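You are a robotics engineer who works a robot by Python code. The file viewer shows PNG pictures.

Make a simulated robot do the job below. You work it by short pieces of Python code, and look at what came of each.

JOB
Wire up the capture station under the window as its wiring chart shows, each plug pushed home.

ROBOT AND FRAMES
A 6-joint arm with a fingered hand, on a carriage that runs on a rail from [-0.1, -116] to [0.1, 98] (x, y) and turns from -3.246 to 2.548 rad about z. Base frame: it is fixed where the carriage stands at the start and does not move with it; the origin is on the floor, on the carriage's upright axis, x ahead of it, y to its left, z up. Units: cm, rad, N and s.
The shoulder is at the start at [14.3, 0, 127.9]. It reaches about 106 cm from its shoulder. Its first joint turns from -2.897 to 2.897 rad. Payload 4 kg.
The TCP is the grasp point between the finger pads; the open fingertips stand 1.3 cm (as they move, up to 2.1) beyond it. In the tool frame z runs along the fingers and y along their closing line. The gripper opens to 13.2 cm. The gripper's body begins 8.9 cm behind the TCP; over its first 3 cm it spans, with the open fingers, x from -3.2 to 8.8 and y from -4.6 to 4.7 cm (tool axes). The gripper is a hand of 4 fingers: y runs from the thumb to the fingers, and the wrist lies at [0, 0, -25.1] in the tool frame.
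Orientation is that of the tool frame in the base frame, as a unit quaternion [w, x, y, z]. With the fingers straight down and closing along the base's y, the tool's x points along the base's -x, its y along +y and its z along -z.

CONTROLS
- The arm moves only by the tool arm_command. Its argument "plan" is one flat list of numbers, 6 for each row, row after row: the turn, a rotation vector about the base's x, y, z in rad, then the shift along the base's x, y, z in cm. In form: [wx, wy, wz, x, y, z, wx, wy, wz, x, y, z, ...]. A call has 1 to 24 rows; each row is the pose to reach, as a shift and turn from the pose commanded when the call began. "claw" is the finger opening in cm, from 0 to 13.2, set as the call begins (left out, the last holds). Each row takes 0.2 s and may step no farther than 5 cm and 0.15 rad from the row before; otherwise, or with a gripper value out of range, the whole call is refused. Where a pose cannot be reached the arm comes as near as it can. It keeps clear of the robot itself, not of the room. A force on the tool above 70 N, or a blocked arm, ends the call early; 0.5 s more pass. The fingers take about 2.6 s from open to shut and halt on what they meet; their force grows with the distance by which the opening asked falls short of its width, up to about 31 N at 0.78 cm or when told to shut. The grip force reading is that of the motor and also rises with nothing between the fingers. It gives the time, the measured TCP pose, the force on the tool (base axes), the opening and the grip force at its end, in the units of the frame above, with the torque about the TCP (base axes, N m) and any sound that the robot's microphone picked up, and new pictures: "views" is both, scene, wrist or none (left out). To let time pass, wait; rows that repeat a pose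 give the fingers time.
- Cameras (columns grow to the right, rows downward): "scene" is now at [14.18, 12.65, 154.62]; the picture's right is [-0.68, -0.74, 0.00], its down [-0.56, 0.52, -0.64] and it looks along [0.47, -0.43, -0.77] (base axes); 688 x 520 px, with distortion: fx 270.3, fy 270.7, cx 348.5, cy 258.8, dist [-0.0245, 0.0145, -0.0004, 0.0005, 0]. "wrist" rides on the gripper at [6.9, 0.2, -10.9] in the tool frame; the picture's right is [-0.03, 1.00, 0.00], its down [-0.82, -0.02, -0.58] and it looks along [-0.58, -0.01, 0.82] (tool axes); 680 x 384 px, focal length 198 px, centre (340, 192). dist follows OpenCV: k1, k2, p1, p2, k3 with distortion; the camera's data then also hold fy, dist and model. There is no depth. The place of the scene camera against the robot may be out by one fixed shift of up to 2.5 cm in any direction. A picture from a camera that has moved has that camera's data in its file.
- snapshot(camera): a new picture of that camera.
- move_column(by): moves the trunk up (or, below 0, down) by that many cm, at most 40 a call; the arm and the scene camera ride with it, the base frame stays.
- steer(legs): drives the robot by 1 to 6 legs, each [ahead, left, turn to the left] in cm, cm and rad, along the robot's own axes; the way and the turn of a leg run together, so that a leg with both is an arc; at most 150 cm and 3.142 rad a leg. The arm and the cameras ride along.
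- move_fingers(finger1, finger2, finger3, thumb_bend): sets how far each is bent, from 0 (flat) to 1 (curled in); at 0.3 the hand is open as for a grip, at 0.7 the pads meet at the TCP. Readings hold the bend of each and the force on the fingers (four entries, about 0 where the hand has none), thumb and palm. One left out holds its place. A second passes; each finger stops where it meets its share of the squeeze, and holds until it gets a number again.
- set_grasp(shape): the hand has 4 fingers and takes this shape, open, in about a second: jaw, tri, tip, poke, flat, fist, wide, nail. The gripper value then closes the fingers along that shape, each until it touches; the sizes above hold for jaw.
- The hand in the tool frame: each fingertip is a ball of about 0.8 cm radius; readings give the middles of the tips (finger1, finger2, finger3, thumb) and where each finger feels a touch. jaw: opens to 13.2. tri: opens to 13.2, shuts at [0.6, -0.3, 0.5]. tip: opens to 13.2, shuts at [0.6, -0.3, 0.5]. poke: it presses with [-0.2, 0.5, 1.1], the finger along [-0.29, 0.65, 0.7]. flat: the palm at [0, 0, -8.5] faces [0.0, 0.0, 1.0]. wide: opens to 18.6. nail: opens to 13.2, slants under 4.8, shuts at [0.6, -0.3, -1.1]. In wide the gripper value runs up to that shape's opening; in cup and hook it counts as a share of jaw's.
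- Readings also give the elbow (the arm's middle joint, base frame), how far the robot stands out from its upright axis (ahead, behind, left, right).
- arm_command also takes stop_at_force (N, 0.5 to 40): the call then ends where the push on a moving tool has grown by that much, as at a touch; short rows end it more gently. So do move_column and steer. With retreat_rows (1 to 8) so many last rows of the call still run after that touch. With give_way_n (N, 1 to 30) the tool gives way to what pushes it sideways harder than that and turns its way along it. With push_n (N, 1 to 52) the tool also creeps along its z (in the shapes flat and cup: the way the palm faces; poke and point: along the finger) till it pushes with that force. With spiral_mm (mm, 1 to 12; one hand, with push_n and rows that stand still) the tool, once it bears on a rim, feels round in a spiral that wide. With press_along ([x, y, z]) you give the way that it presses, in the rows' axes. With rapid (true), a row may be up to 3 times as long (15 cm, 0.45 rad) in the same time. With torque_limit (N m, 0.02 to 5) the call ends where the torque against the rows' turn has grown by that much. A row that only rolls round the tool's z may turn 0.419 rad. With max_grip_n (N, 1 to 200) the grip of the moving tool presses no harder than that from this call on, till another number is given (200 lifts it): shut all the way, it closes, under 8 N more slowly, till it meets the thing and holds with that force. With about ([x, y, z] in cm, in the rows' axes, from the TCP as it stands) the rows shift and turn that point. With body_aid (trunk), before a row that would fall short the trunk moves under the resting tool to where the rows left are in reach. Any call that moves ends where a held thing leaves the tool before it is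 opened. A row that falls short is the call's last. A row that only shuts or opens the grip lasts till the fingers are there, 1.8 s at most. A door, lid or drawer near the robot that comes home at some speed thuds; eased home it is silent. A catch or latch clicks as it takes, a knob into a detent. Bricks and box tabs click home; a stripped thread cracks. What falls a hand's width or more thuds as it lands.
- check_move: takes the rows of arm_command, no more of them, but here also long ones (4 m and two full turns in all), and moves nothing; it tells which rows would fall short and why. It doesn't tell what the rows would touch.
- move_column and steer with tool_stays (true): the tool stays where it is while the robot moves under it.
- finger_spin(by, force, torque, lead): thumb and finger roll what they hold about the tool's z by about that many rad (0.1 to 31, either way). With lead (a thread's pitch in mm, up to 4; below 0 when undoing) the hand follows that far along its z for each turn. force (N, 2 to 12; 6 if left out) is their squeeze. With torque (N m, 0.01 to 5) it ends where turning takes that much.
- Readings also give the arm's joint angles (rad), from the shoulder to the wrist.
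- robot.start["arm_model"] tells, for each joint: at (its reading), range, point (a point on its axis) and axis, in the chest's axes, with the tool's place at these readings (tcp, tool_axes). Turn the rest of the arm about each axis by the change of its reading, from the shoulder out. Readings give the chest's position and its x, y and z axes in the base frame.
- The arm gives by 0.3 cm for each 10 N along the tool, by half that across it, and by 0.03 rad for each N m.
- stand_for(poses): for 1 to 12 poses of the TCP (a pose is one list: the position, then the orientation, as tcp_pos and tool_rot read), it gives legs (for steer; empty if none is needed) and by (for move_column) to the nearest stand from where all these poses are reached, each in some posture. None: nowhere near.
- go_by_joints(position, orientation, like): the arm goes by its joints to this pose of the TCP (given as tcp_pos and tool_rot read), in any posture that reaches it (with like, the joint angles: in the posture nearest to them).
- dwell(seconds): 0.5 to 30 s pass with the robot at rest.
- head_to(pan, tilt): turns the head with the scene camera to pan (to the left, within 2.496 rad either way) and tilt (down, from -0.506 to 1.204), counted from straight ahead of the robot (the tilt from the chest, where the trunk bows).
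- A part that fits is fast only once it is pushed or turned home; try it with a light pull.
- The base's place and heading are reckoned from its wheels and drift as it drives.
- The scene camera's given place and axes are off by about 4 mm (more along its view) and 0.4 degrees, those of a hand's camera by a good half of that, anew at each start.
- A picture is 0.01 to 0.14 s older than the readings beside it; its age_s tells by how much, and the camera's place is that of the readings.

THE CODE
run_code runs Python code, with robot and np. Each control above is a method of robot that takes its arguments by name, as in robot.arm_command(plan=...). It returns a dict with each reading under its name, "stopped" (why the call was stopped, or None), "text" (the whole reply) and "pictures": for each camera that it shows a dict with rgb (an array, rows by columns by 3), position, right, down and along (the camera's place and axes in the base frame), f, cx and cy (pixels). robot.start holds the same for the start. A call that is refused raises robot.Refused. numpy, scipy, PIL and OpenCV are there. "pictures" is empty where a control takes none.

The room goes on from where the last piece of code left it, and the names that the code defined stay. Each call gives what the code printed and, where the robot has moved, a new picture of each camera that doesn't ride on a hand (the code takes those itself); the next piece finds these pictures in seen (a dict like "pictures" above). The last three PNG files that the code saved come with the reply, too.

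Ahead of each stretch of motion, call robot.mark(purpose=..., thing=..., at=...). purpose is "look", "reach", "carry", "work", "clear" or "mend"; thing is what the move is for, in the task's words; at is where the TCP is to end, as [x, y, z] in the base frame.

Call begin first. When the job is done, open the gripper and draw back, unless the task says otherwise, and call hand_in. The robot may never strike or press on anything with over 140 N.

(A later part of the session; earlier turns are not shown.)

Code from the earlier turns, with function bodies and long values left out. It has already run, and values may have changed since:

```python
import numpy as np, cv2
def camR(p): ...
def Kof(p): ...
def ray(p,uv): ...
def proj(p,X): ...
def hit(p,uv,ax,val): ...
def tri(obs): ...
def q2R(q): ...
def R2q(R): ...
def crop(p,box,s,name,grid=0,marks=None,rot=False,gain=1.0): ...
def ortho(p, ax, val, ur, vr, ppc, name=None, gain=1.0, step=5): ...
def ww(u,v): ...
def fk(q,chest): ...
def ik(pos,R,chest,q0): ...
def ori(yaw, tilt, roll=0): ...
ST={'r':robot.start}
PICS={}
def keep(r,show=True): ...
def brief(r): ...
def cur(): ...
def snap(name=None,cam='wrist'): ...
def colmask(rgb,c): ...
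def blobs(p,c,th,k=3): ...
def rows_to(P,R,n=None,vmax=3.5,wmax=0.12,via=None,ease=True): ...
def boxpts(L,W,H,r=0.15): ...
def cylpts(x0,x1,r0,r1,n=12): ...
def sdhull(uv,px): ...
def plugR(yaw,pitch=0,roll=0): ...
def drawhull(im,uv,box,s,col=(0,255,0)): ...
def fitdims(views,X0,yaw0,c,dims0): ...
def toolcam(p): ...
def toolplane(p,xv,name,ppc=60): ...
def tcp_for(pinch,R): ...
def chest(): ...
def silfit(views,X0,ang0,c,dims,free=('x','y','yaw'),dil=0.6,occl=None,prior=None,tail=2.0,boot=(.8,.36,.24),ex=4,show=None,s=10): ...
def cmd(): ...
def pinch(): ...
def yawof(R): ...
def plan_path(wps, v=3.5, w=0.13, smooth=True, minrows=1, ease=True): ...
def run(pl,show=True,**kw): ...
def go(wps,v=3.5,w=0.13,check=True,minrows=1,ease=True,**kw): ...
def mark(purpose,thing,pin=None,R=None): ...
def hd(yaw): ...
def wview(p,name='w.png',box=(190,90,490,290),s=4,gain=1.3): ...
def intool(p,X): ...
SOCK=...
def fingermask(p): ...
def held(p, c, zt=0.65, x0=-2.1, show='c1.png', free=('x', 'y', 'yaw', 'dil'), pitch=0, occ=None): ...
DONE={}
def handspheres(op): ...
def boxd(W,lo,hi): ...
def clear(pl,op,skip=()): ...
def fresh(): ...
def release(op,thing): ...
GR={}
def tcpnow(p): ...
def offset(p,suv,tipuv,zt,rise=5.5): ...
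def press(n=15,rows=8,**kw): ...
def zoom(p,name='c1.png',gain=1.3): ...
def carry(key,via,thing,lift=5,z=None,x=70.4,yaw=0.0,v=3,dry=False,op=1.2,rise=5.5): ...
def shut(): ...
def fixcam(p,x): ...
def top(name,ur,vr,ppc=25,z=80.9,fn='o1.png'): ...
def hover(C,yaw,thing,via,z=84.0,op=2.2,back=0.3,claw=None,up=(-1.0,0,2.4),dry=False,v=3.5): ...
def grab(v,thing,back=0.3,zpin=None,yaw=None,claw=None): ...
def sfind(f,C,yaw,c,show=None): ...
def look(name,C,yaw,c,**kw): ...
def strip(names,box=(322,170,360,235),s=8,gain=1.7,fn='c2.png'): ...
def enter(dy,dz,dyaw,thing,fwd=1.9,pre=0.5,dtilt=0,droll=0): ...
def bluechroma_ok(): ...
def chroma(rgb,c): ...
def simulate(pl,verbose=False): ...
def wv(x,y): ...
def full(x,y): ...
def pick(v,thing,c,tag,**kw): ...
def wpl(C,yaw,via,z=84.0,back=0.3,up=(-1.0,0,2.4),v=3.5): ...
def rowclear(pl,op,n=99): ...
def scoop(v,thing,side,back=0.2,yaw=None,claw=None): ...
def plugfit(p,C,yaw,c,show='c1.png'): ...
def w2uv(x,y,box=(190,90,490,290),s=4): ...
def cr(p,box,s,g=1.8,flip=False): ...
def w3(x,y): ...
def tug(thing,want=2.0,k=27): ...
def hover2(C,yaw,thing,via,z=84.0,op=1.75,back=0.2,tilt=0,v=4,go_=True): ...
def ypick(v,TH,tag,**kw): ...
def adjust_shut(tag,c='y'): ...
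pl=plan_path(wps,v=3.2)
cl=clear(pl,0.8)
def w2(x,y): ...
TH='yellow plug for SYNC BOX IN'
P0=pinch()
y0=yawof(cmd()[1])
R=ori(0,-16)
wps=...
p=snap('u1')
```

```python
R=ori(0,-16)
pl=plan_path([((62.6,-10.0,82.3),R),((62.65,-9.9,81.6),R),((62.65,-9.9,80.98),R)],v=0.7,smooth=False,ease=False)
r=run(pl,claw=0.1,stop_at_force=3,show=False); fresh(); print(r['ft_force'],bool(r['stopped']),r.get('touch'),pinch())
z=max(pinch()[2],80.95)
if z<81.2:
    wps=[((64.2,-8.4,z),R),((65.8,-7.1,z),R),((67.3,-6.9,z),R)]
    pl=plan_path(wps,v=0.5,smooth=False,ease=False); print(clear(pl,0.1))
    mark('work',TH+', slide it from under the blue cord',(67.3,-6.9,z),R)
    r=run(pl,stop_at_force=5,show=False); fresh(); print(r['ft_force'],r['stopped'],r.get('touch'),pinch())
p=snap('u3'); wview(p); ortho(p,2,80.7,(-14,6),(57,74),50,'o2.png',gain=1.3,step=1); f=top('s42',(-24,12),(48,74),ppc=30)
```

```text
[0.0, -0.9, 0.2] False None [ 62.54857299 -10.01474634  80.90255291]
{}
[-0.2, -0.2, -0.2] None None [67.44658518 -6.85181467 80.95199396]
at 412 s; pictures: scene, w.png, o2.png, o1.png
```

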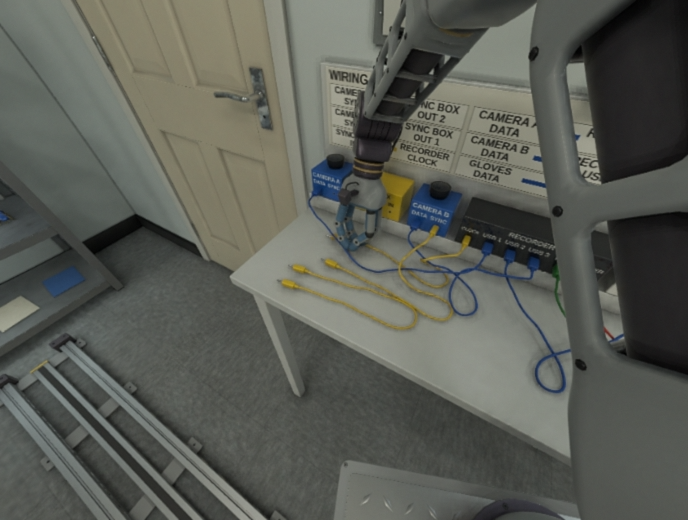

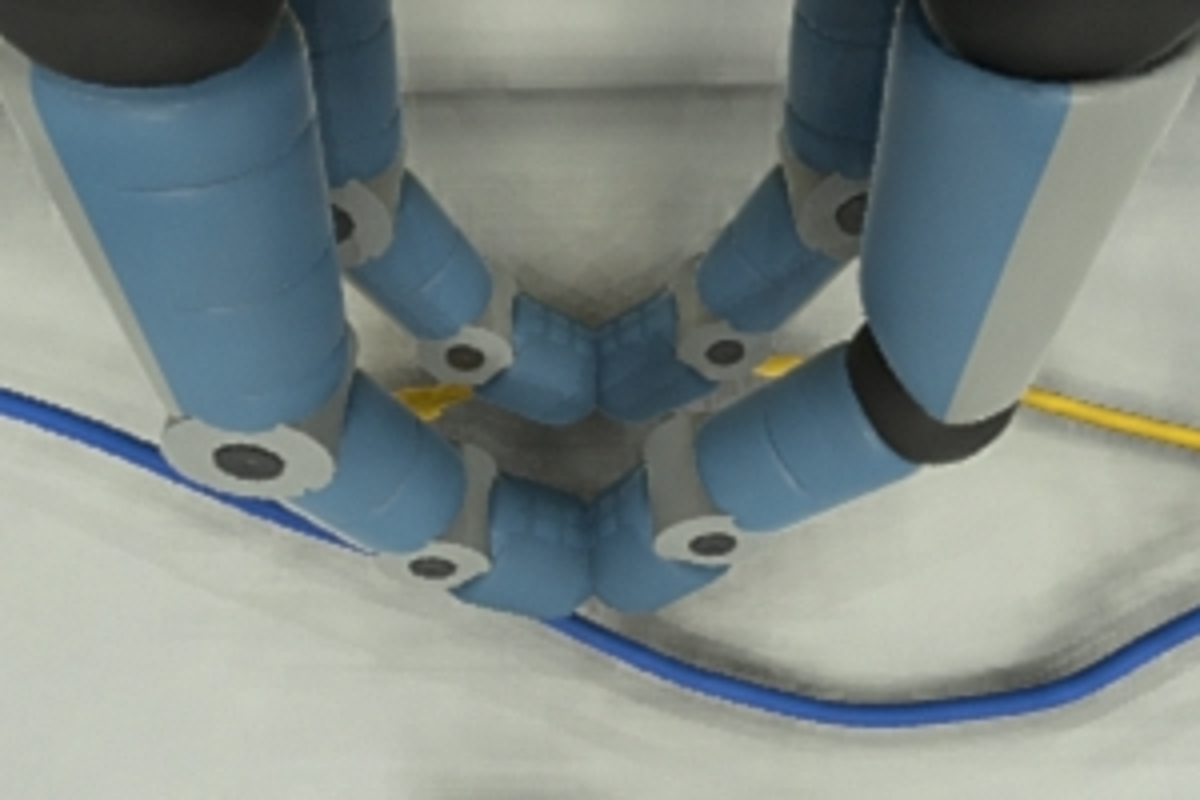

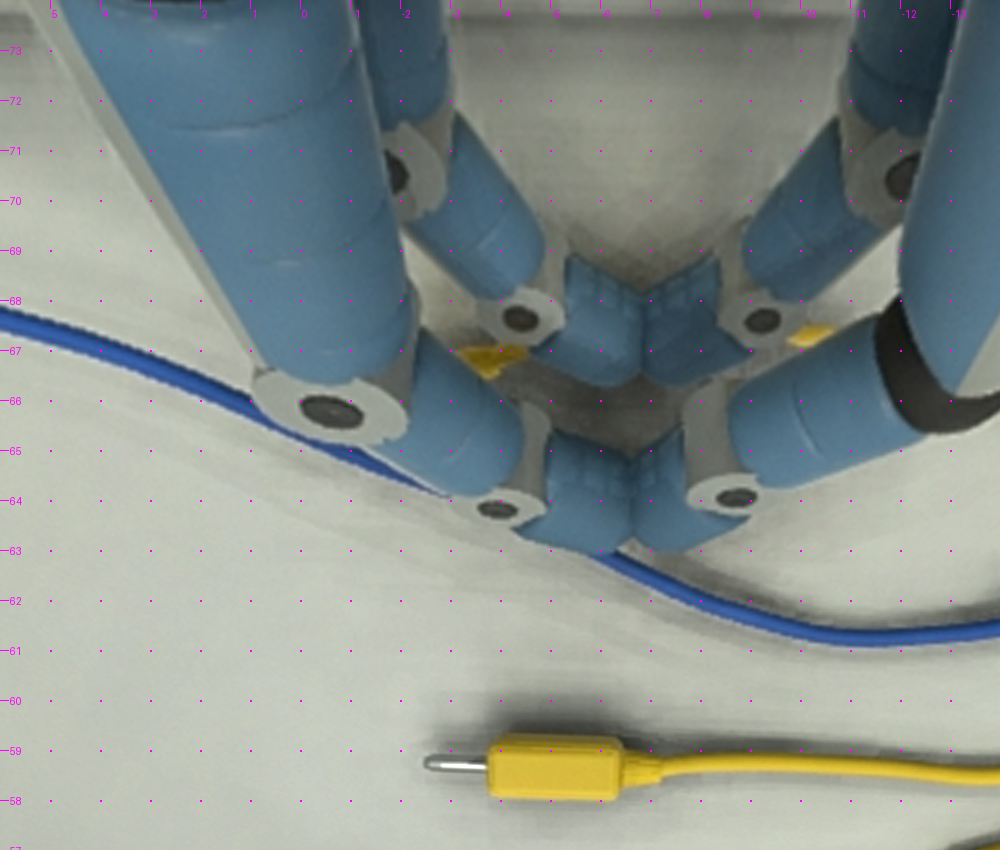

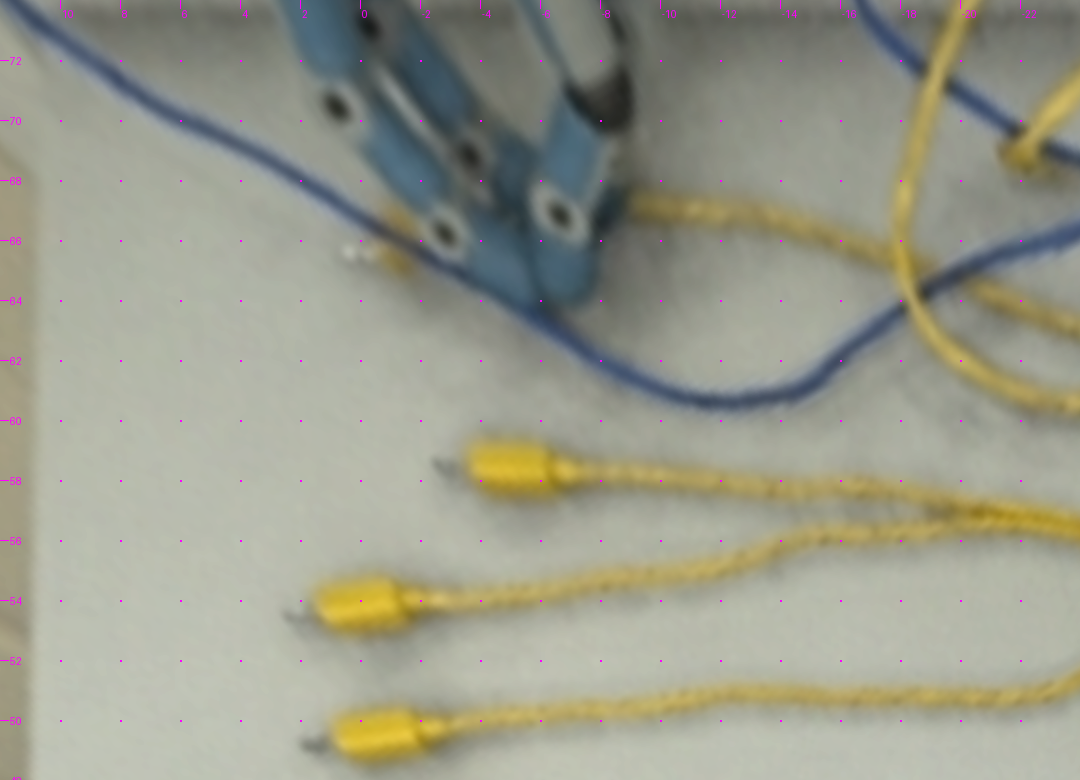

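```python
P0=pinch()
r=run(plan_path([(P0+[1.3,-0.5,-0.03],R)],v=0.45,smooth=False,ease=False),stop_at_force=5,show=False); print(r['ft_force'],r['stopped']); fresh()
p=snap('u4'); ortho(p,2,80.7,(-14,6),(59,74),50,'o1.png',gain=1.3,step=1)
P0=pinch()
wps=[(P0+[-0.2,0,1.2],ori(0,-15)),((68.0,-6.0,84.3),ori(12,-9)),((67.5,-3.6,84.8),ori(65,-2)),((67.5,-3.0,84.4),ori(102,0))]
pl=plan_path(wps,v=2.2); cl=clear(pl,1.7); print(len(pl)//6,cl,simulate(pl)); assert min(cl.values(),default=1)>0.1
mark('reach',TH,(67.5,-2.8,81.0),ori(102,0))
r=go(wps,v=2.2,claw=1.75)
v=look('u5',(67.5,-2.5),105,'y'); ortho(PICS['u5'],2,80.7,(-14,6),(59,74),50,'o2.png',gain=1.3,step=1)
```

```text
[-1.0, 0.4, 2.8] None
16 {'dev': 0.63} step 0.13 margin 0.50 minj6 0.90 q [-0.48  0.58  0.    1.67  0.    0.9  -2.51]
t 416.8 stop None tcp [68.0, -4.9, 85.06] F [-0.2, -0.2, 0.0] T [0.0, 0.02, 0.02] w 1.77 gf 0.0 q [-0.478, 0.574, 0.0, 1.674, -0.01, 0.895, -2.503]
    {"joints allow a turn about the tool's z of": [5.411, -0.524]}
plug [68.25 -2.53 80.78 87.74  0.    0.    2.5   1.15  1.15 -0.03] 3.8
at 417 s; pictures: scene, w.png, c1.png, o2.png
```

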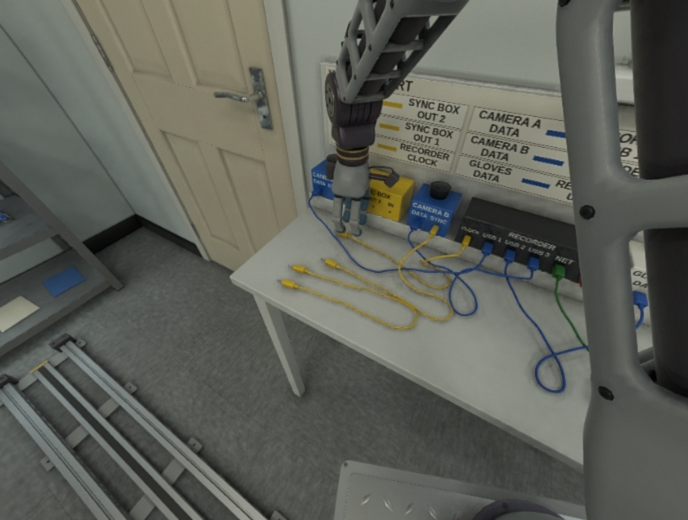

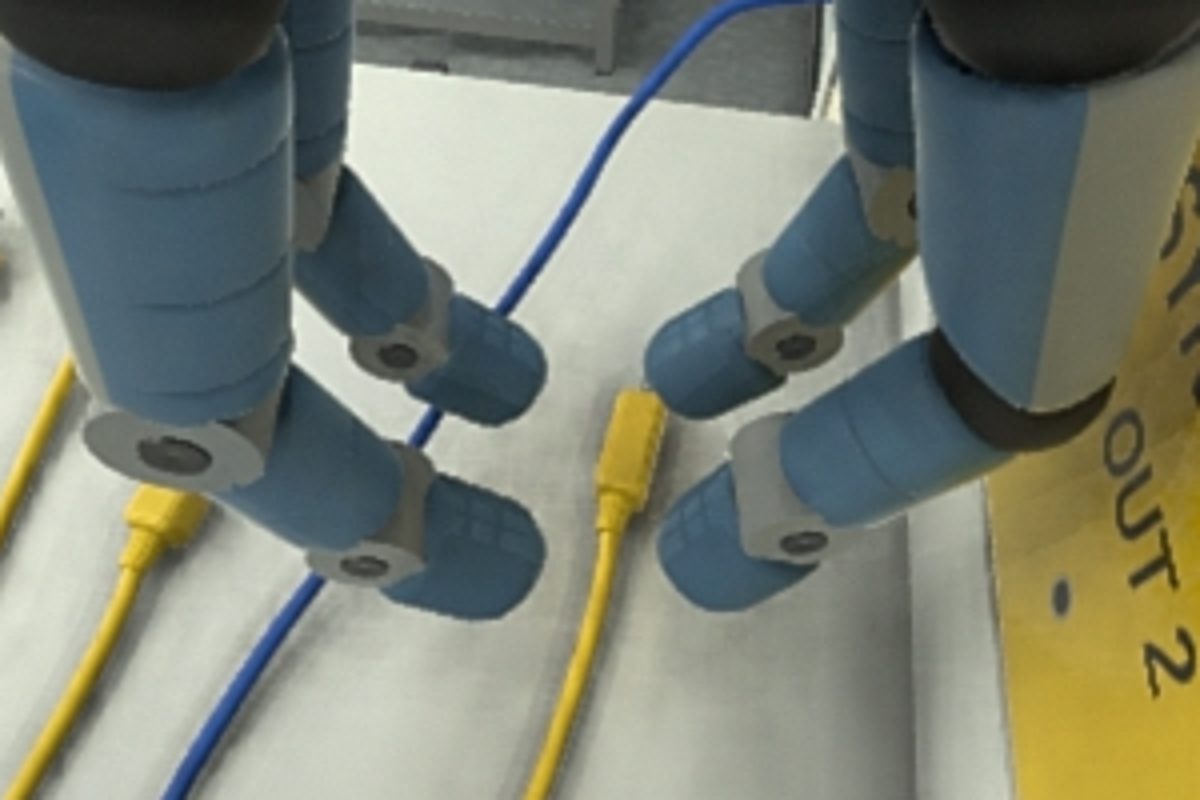

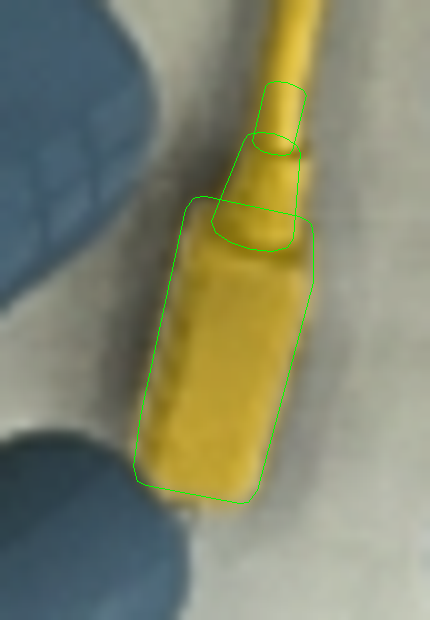

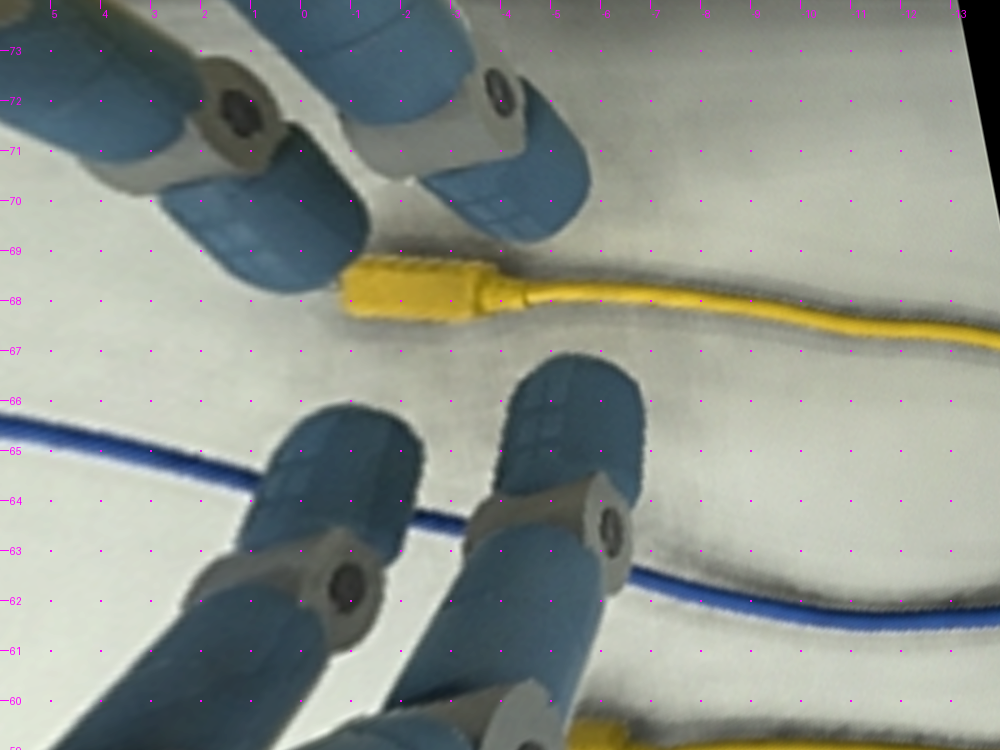

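```python
def ypick(v,TH,tag,back=0.38,**kw):
    r=grab(v,TH,back=back,**kw); fresh(); p=snap(tag+'a'); vv,cost=held(p,'y',zt=cmd()[0][2]-80.87,show=None); xt=intool(p,vv[:3]); print(vv.round(2),xt.round(2),cost)
    rel=None
    if abs(r['tcp_pos'][2]-81.5)<0.2 and -2.35<xt[0]<-1.8:
        r=shut(); p=snap(tag+'b'); vv,cost=held(p,'y',zt=GR['z']-80.87,show=None); rel=vv[3]-yawof(p['R']); print('held',vv.round(2),intool(p,vv[:3]).round(2),'rel yaw',round(rel,1),cost); zoom(p,'c2.png')
    else: wview(p)
    return rel
rel=ypick(v,TH,'u6')
```

```text
down: tcp [68.21, -4.87, 81.46] F [0.5, -0.8, 1.1] stop True [None, [-1.79, 1.61, 1.51], None, None]
[68.15 -2.74 80.86 87.59  0.    0.    2.5   1.15  1.15  0.03] [-1.88  0.02  0.57] 6.952894276330286
shut: tcp [68.13 -4.82 81.52] F [0.1, 0.2, 2.3] forces [0.0, 27.4, 27.0, 0.1, 0.0, 0.1] touch [None, [-1.76, 0.49, 0.39], [-1.92, -0.72, 0.44], None] tips [[-1.83, 1.07, 0.35], [-1.75, -1.06, 0.39]]
held [68.28 -2.7  80.87 84.42  0.    0.    2.5   1.15  1.15  0.41] [-2.06 -0.05  0.65] rel yaw -3.0 8.010733177135855
at 421 s; pictures: scene, c2.png
```

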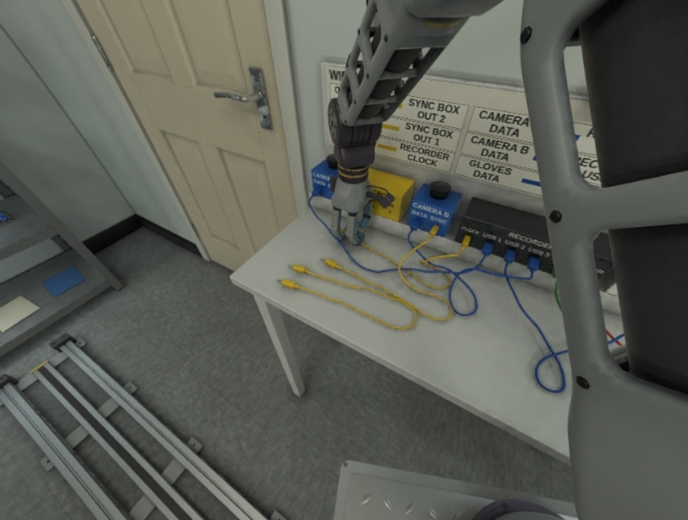

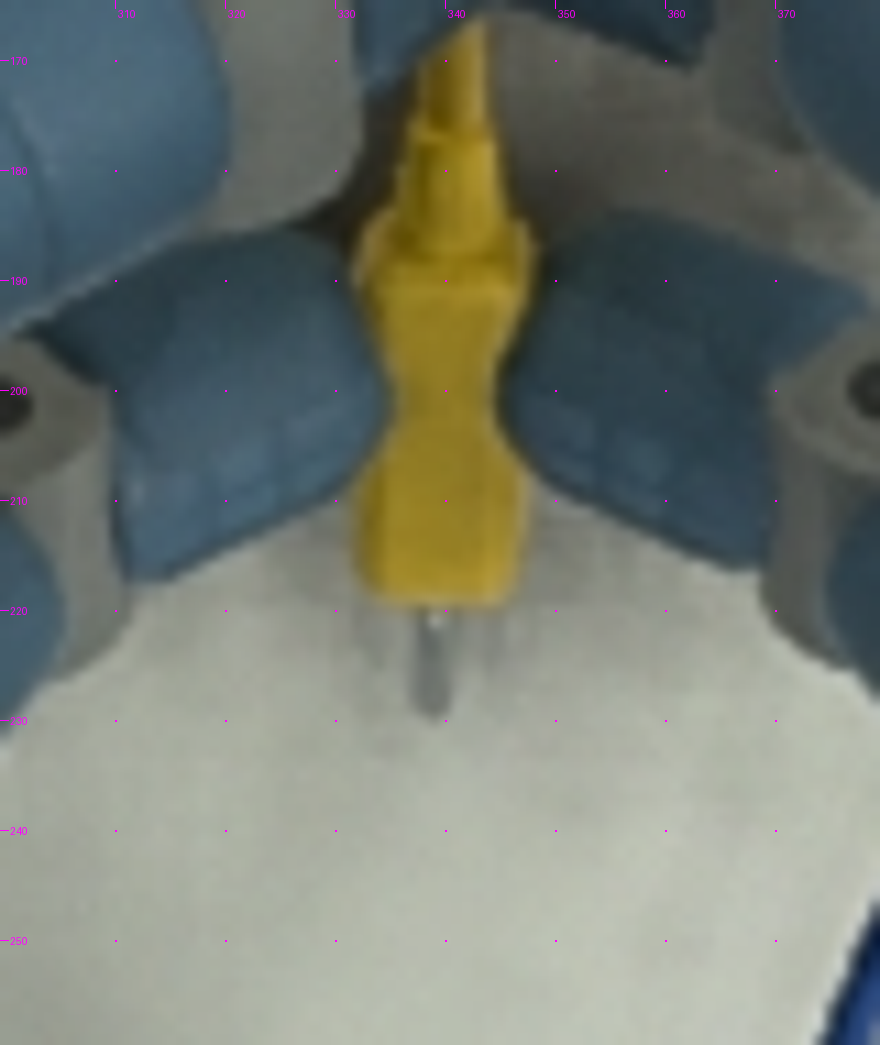

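```python
SOCK.update(out1=-3.45,out2=-7.5); SOCK['in']=-11.5
P0=pinch(); R=ori(0.4-rel,-1)
wps=[(P0+[-0.3,-0.2,2.8],ori(84,0)),((67.2,-7.0,86.3),ori(45,0)),((68.2,-10.8,86.6),ori(8,-1)),((69.9,-11.4,86.28),R)]
pl=plan_path(wps,v=3); cl=clear(pl,0.8); print(len(pl)//6,cl,simulate(pl)); assert min(cl.values(),default=1)>0.1
mark('carry',TH,(72.8,-11.5,86.25),R)
r=go(wps,v=3); fresh(); print(pinch(),r['finger forces'])
p=snap('u7'); zoom(p,'c1.png',gain=1.2); wview(p,box=(100,40,580,384),s=2); f=top('s43',(-40,12),(45,76),ppc=25)
```

```text
13 {'dev': 0.9} step 0.12 margin 0.74 minj6 0.85 q [-0.39  0.47  0.    1.8   0.01  0.88 -0.89]
t 424.2 stop None tcp [68.13, -11.44, 86.87] F [-0.1, 0.2, 0.0] T [0.0, 0.01, 0.01] w 0.0 gf 31.6 q [-0.386, 0.468, 0.0, 1.806, 0.016, 0.881, -0.885]
    {'touch': [None, [-1.73, 0.44, 0.29], [-1.92, -0.62, 0.34], None], "joints allow a turn about the tool's z of": [3.84, -2.094]}
[ 69.90476207 -11.2968119   86.19545238] [0.0, 28.2, 27.8, 0.0, 0.0, 0.1]
at 424 s; pictures: scene, c1.png, w.png, o1.png
```

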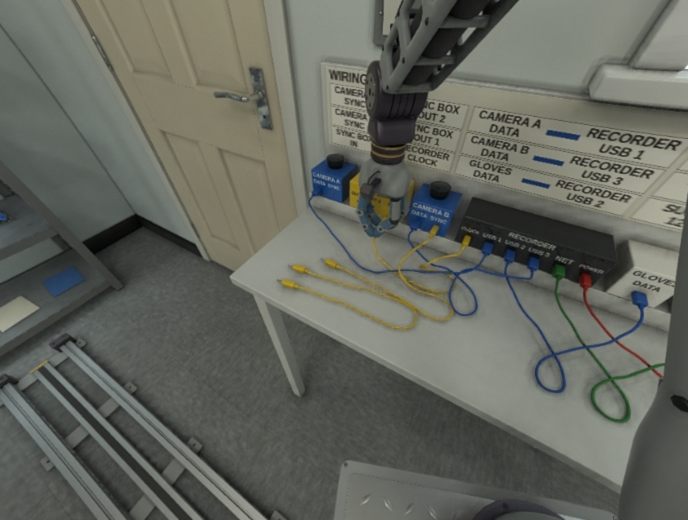

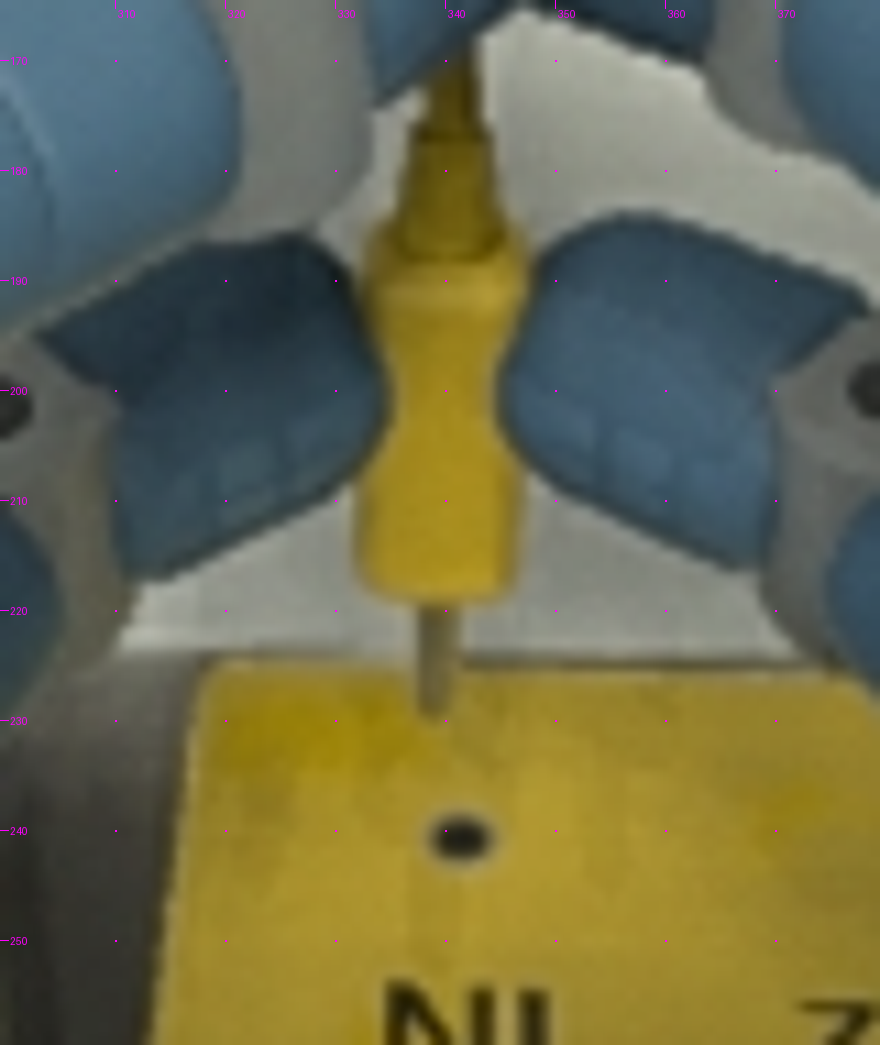

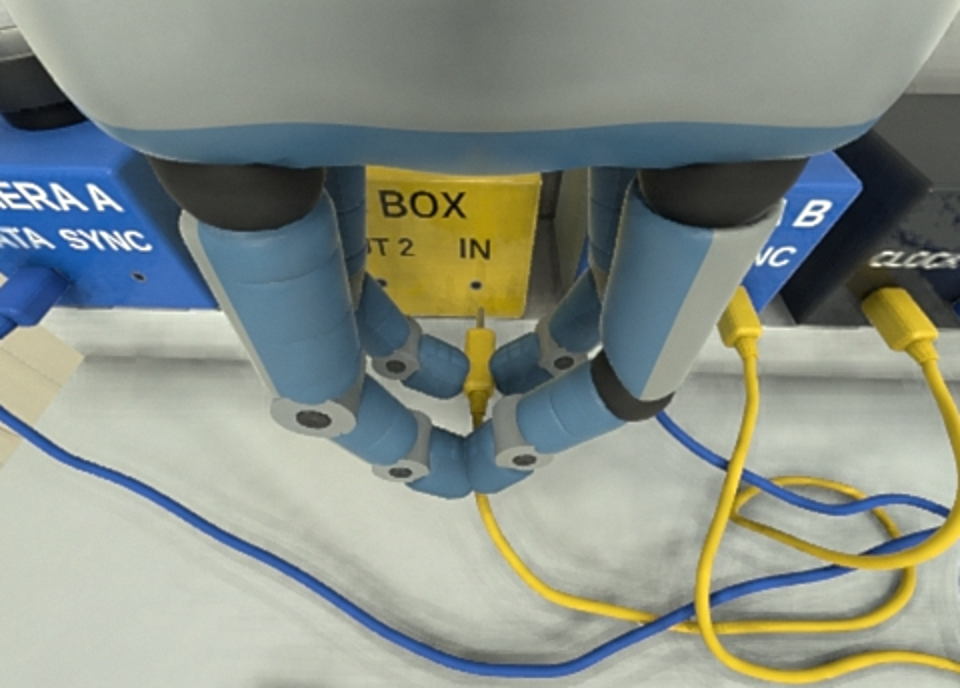

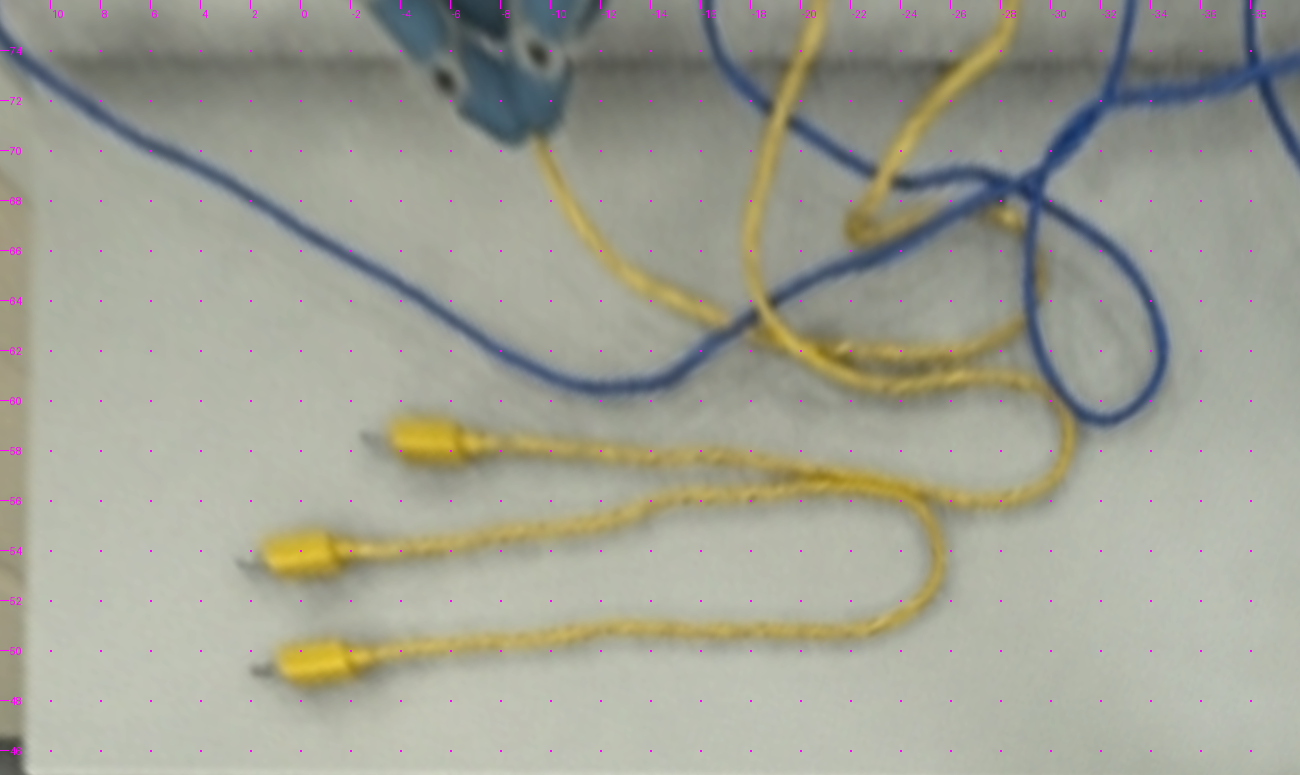

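```python
import inspect
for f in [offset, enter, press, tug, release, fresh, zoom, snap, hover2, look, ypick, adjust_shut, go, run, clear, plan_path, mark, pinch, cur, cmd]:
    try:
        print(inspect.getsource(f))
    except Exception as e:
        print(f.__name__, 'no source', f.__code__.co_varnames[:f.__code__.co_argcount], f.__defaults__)
print(GR, SOCK, DONE)
p=snap('v1')
zoom(p,'v1z.png',1.5)
```

```text
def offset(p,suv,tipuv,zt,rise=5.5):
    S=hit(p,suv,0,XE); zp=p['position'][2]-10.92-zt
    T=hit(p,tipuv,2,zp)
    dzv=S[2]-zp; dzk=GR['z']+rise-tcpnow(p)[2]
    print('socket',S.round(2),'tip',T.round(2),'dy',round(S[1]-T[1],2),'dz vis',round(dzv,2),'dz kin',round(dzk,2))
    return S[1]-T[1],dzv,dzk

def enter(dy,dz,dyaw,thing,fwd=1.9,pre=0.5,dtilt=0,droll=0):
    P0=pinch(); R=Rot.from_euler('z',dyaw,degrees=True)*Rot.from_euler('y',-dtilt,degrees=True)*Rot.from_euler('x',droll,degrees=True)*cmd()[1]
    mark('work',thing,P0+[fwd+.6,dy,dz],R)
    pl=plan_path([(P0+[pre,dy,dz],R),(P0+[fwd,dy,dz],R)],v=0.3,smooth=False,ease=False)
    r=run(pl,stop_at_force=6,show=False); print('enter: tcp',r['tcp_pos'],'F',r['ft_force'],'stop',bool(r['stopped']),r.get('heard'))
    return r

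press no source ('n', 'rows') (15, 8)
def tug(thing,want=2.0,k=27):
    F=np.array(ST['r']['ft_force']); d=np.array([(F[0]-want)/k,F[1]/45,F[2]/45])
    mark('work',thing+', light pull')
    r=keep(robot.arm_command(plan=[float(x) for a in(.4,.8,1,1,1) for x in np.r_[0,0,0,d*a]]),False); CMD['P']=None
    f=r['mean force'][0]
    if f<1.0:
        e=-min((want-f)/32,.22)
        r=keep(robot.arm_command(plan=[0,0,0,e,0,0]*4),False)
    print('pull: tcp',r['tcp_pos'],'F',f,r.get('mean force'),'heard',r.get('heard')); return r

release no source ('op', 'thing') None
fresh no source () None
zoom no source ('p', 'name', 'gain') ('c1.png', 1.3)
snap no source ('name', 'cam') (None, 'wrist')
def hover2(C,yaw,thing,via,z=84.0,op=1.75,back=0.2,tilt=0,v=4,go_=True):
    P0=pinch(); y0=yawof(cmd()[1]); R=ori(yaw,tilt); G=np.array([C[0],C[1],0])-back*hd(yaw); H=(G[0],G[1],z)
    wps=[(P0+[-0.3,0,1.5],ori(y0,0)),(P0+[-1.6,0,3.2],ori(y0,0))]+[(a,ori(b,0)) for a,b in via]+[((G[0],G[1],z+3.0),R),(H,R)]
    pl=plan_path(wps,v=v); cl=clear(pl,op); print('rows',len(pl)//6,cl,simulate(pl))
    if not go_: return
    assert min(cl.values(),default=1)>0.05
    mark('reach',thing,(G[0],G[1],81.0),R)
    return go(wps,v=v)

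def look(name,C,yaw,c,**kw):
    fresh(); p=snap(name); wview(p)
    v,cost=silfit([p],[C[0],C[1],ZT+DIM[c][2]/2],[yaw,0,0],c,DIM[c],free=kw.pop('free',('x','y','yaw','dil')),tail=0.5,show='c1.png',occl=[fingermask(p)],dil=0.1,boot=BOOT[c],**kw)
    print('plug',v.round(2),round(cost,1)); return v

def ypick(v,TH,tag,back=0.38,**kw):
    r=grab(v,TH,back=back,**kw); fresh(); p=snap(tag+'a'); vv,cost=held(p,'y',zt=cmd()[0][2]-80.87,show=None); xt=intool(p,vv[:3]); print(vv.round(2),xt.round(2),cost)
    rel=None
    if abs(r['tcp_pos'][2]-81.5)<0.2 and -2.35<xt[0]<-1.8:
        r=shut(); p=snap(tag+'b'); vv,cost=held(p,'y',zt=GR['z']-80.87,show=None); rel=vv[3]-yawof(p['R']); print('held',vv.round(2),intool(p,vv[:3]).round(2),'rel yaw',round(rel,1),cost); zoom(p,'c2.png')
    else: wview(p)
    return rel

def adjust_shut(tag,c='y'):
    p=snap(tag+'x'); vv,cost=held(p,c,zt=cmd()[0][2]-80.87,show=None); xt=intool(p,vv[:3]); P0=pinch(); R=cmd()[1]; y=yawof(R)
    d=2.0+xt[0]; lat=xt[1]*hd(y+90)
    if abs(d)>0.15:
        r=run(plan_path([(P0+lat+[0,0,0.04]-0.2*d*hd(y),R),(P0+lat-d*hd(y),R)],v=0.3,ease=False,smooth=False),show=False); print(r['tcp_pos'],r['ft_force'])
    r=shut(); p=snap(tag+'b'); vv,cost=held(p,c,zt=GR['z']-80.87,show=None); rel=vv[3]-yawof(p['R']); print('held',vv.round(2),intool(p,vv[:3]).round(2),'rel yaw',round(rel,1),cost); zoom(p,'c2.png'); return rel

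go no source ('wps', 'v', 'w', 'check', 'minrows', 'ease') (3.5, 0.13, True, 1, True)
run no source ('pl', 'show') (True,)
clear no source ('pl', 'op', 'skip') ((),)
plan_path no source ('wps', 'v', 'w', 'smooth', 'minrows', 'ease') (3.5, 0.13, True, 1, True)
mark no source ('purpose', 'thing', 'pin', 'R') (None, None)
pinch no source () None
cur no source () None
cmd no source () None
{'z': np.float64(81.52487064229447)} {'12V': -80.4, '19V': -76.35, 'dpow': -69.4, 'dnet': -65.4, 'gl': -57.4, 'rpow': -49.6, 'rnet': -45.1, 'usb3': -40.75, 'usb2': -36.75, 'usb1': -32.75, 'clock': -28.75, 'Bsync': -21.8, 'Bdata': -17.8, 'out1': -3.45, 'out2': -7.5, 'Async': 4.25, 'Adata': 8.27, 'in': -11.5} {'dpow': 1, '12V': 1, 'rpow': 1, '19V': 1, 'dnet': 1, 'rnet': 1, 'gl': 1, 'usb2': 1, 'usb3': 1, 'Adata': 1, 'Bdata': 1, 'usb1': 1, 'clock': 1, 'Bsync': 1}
at 424 s; pictures: v1z.png
```

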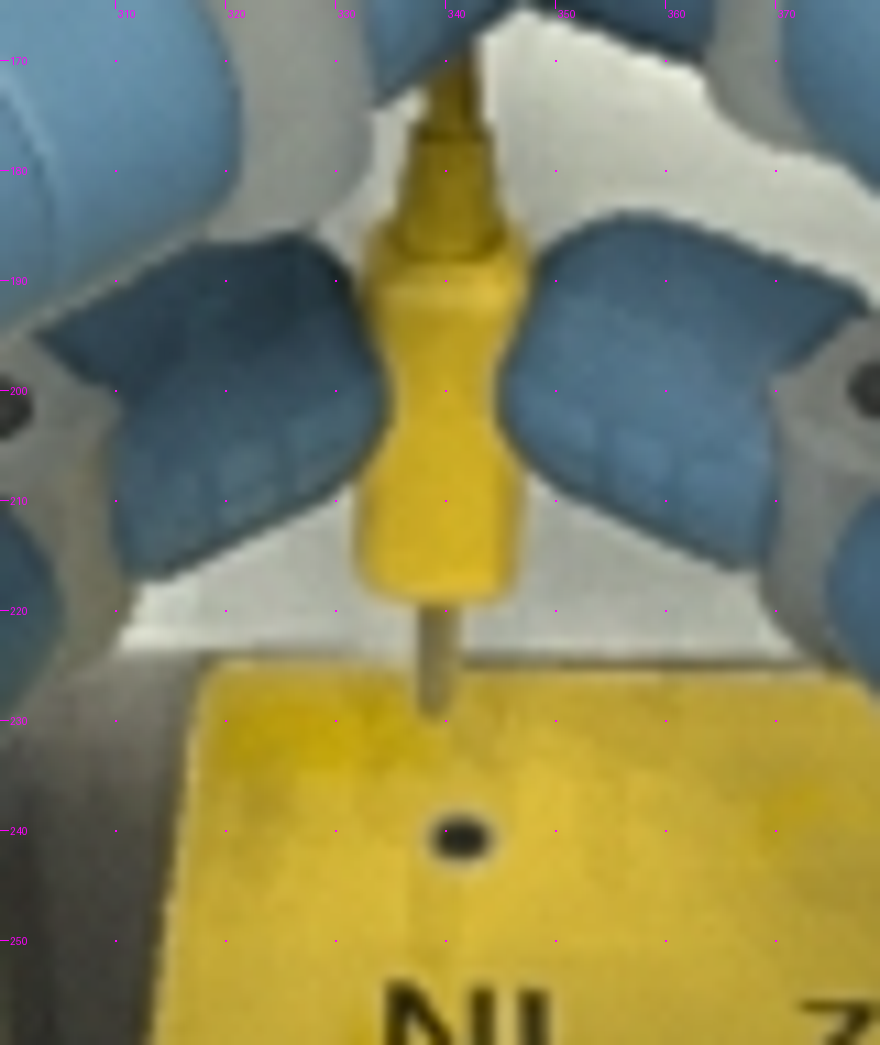

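```python
p=PICS['v1']
dy,dzv,dzk=offset(p,(341.4,240.7),(338.9,229),0.65,rise=5.33)
print(pinch(), cmd()[0], cur()[0], yawof(cmd()[1]), cmd()[1].as_matrix().round(3))
print(tcpnow(p), ST['r']['ft_force'])
```

```text
socket [ 74.15 -11.03  86.34] tip [ 72.85 -11.28  86.28] dy 0.25 dz vis 0.06 dz kin 0.02
[ 69.90476207 -11.2968119   86.19545238] [ 68.09019161 -11.40250444  86.83189808] [ 68.13 -11.44  86.87] 3.3225558807460276 [[-0.998 -0.058 -0.02 ]
 [-0.058  0.998 -0.001]
 [ 0.02   0.001 -1.   ]]
[ 68.09019161 -11.40250444  86.83189808] [-0.1, 0.2, 0.0]
at 424 s; pictures: none, as the robot has not moved
```

```python
TH='yellow plug for SYNC BOX IN'
r=enter(dy+0.02, max(0.6*dzk+0.4*dzv,-0.1)+0.03, -0.5, TH, fwd=1.95, pre=0.7)
fresh(); p=snap('v2'); zoom(p,'c1.png',1.4); print(tcpnow(p))
```

```text
enter: tcp [70.07, -11.16, 86.9] F [-3.3, 0.9, -0.4] stop False None
[ 70.02085075 -11.15709511  86.92191859]
at 426 s; pictures: scene, c1.png
```

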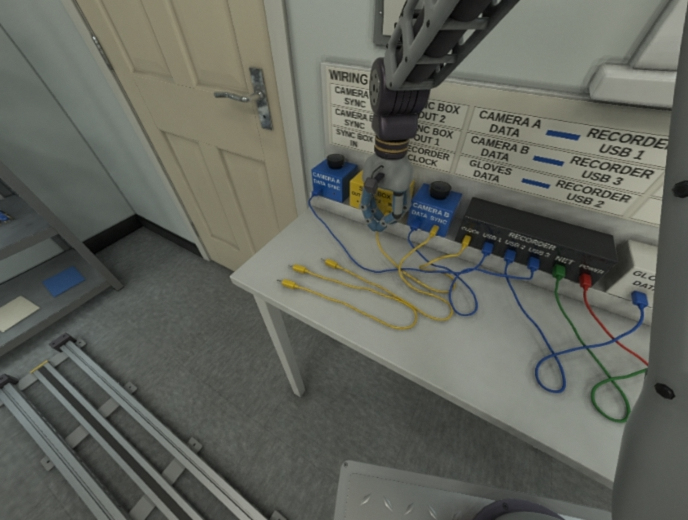

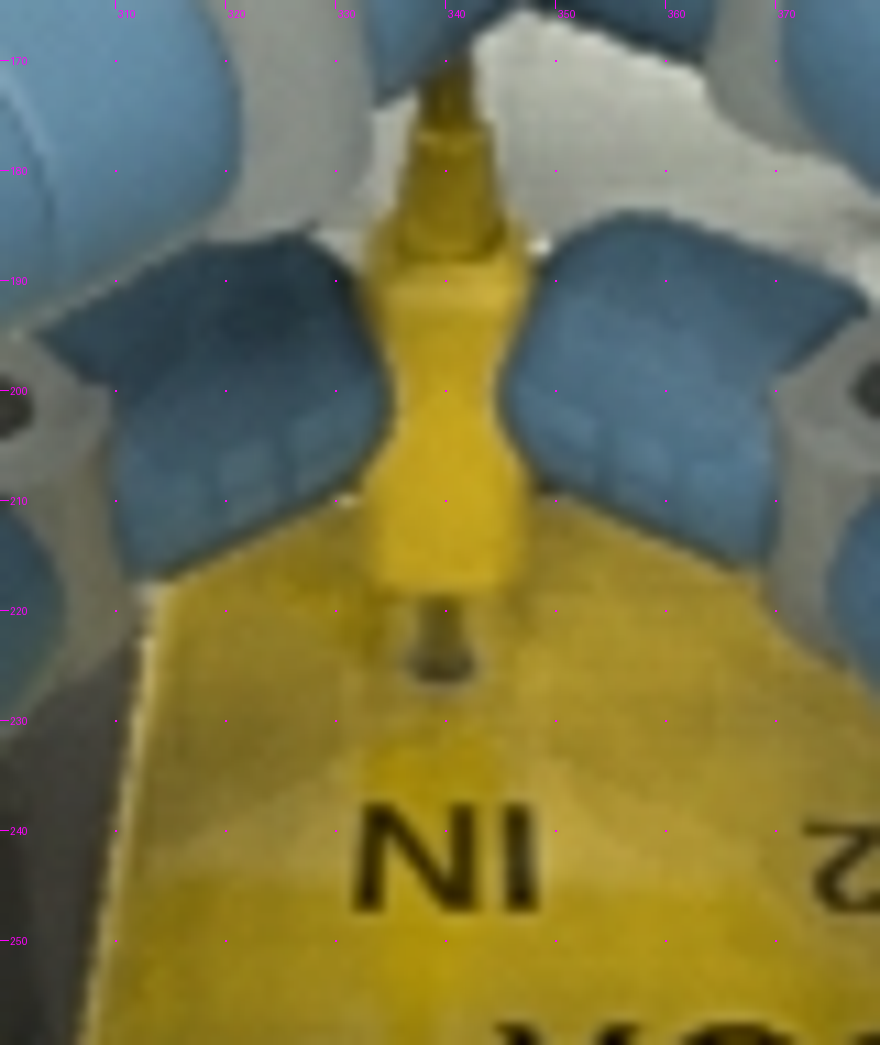

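```python
r=press(n=15,rows=10)
fresh(); p=snap('v3'); zoom(p,'c1.png',1.4); print(tcpnow(p))
```

```text
press: tcp [70.97, -11.18, 87.0] F [-7.9, 0.7, -0.5] stop None heard snap [0.0, 29.2, 27.7, 0.0, 0.0, 0.0]
[ 70.97479733 -11.18740024  86.91022963]
at 432 s; pictures: scene, c1.png
```

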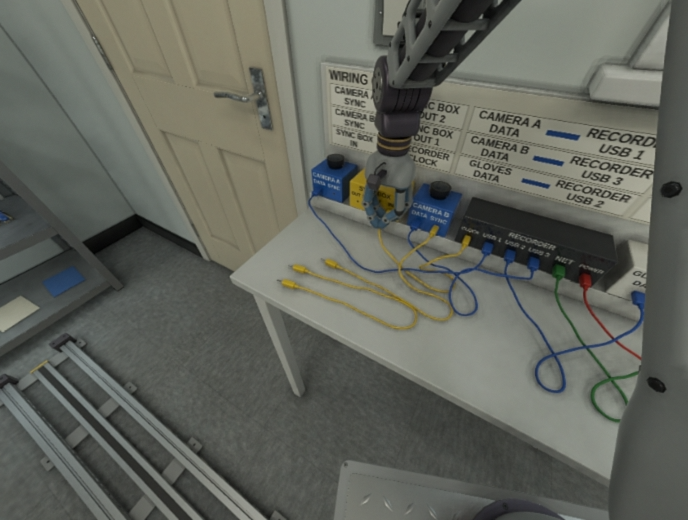

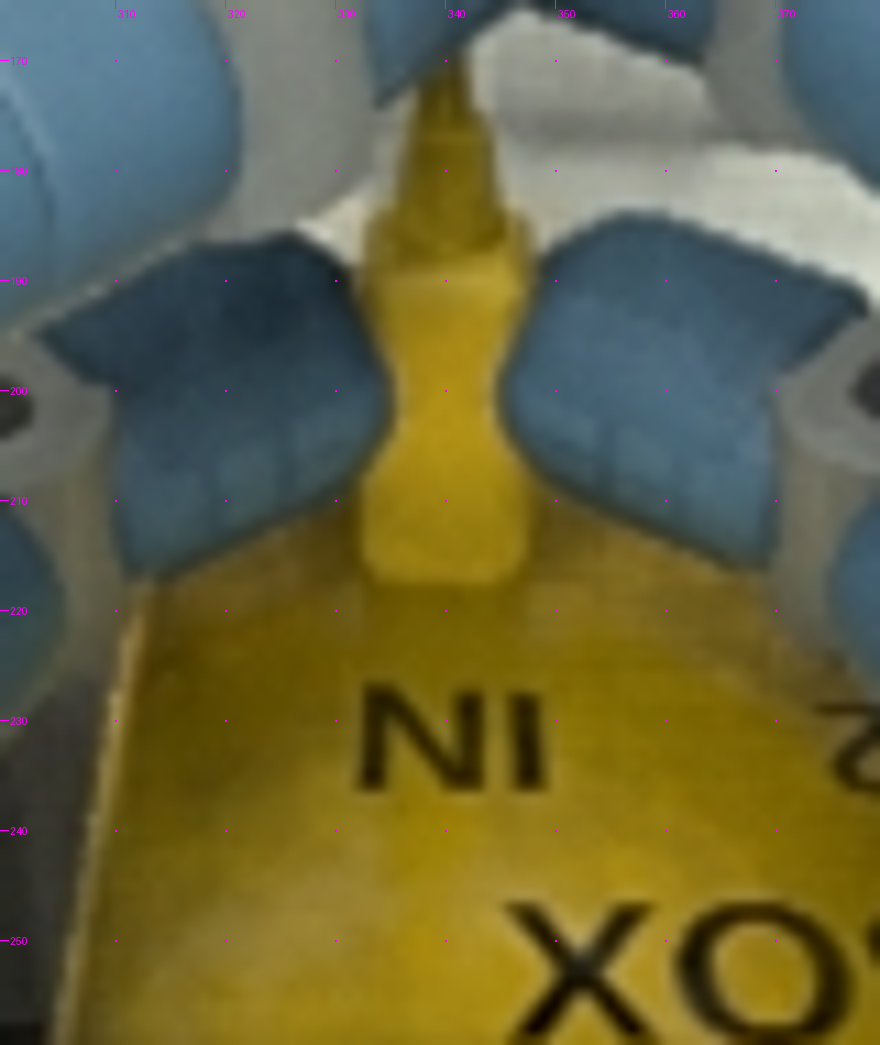

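```python
r=tug(TH); DONE['in']=1
r=release(1.7,TH); fresh(); p=snap('v4'); zoom(p,'c1.png',1.4); print(tcpnow(p))
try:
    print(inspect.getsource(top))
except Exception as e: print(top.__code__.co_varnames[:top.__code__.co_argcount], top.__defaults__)
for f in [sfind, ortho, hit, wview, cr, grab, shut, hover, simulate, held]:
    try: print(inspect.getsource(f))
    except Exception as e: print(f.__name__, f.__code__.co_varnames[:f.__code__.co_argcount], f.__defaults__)
```

```text
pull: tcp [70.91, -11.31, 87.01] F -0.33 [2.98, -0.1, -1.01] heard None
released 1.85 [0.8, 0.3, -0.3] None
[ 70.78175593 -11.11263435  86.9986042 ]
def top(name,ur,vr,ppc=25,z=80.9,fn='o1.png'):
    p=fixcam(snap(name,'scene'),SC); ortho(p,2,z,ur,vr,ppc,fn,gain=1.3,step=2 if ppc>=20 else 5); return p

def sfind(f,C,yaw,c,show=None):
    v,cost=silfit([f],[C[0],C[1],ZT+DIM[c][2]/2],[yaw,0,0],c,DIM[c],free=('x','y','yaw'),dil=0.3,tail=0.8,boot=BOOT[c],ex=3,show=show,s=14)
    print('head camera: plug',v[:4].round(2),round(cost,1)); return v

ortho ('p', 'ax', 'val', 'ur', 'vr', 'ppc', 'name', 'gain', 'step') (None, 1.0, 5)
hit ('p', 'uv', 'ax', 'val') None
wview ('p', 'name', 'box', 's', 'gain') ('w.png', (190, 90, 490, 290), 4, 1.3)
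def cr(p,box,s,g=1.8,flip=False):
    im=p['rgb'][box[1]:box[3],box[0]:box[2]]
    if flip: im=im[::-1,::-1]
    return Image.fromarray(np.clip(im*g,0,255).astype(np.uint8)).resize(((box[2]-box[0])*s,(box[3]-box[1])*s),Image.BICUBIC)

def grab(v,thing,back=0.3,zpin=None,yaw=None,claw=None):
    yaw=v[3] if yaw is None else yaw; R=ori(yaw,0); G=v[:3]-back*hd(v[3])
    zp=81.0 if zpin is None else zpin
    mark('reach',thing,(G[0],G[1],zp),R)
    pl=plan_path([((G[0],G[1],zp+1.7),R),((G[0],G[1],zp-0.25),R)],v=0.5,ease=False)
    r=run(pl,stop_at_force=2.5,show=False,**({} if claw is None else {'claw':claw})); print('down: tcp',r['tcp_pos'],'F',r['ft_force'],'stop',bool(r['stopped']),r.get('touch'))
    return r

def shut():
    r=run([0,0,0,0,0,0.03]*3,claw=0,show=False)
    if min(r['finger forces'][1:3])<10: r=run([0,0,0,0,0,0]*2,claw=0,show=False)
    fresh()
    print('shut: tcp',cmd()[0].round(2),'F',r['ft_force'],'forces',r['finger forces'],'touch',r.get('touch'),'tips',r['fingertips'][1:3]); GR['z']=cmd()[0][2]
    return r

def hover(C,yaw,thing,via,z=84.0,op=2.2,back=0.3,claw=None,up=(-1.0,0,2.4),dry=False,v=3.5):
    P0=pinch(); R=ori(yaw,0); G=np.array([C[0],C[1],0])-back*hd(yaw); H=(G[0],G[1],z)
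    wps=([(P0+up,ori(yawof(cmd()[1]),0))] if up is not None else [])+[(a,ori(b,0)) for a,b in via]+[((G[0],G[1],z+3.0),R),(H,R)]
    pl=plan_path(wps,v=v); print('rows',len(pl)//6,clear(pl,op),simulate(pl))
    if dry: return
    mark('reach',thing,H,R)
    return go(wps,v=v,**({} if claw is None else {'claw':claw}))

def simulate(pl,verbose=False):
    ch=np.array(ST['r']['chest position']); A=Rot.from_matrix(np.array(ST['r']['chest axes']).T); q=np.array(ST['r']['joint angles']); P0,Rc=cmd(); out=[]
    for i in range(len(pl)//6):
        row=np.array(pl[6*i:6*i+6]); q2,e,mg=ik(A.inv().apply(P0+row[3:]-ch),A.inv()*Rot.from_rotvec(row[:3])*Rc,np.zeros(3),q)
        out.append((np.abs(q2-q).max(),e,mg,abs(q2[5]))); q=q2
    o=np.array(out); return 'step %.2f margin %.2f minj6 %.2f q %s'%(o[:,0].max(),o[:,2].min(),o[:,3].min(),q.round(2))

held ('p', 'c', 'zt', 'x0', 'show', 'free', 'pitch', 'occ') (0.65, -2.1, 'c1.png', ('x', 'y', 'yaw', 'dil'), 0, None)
at 436 s; pictures: scene, c1.png
```

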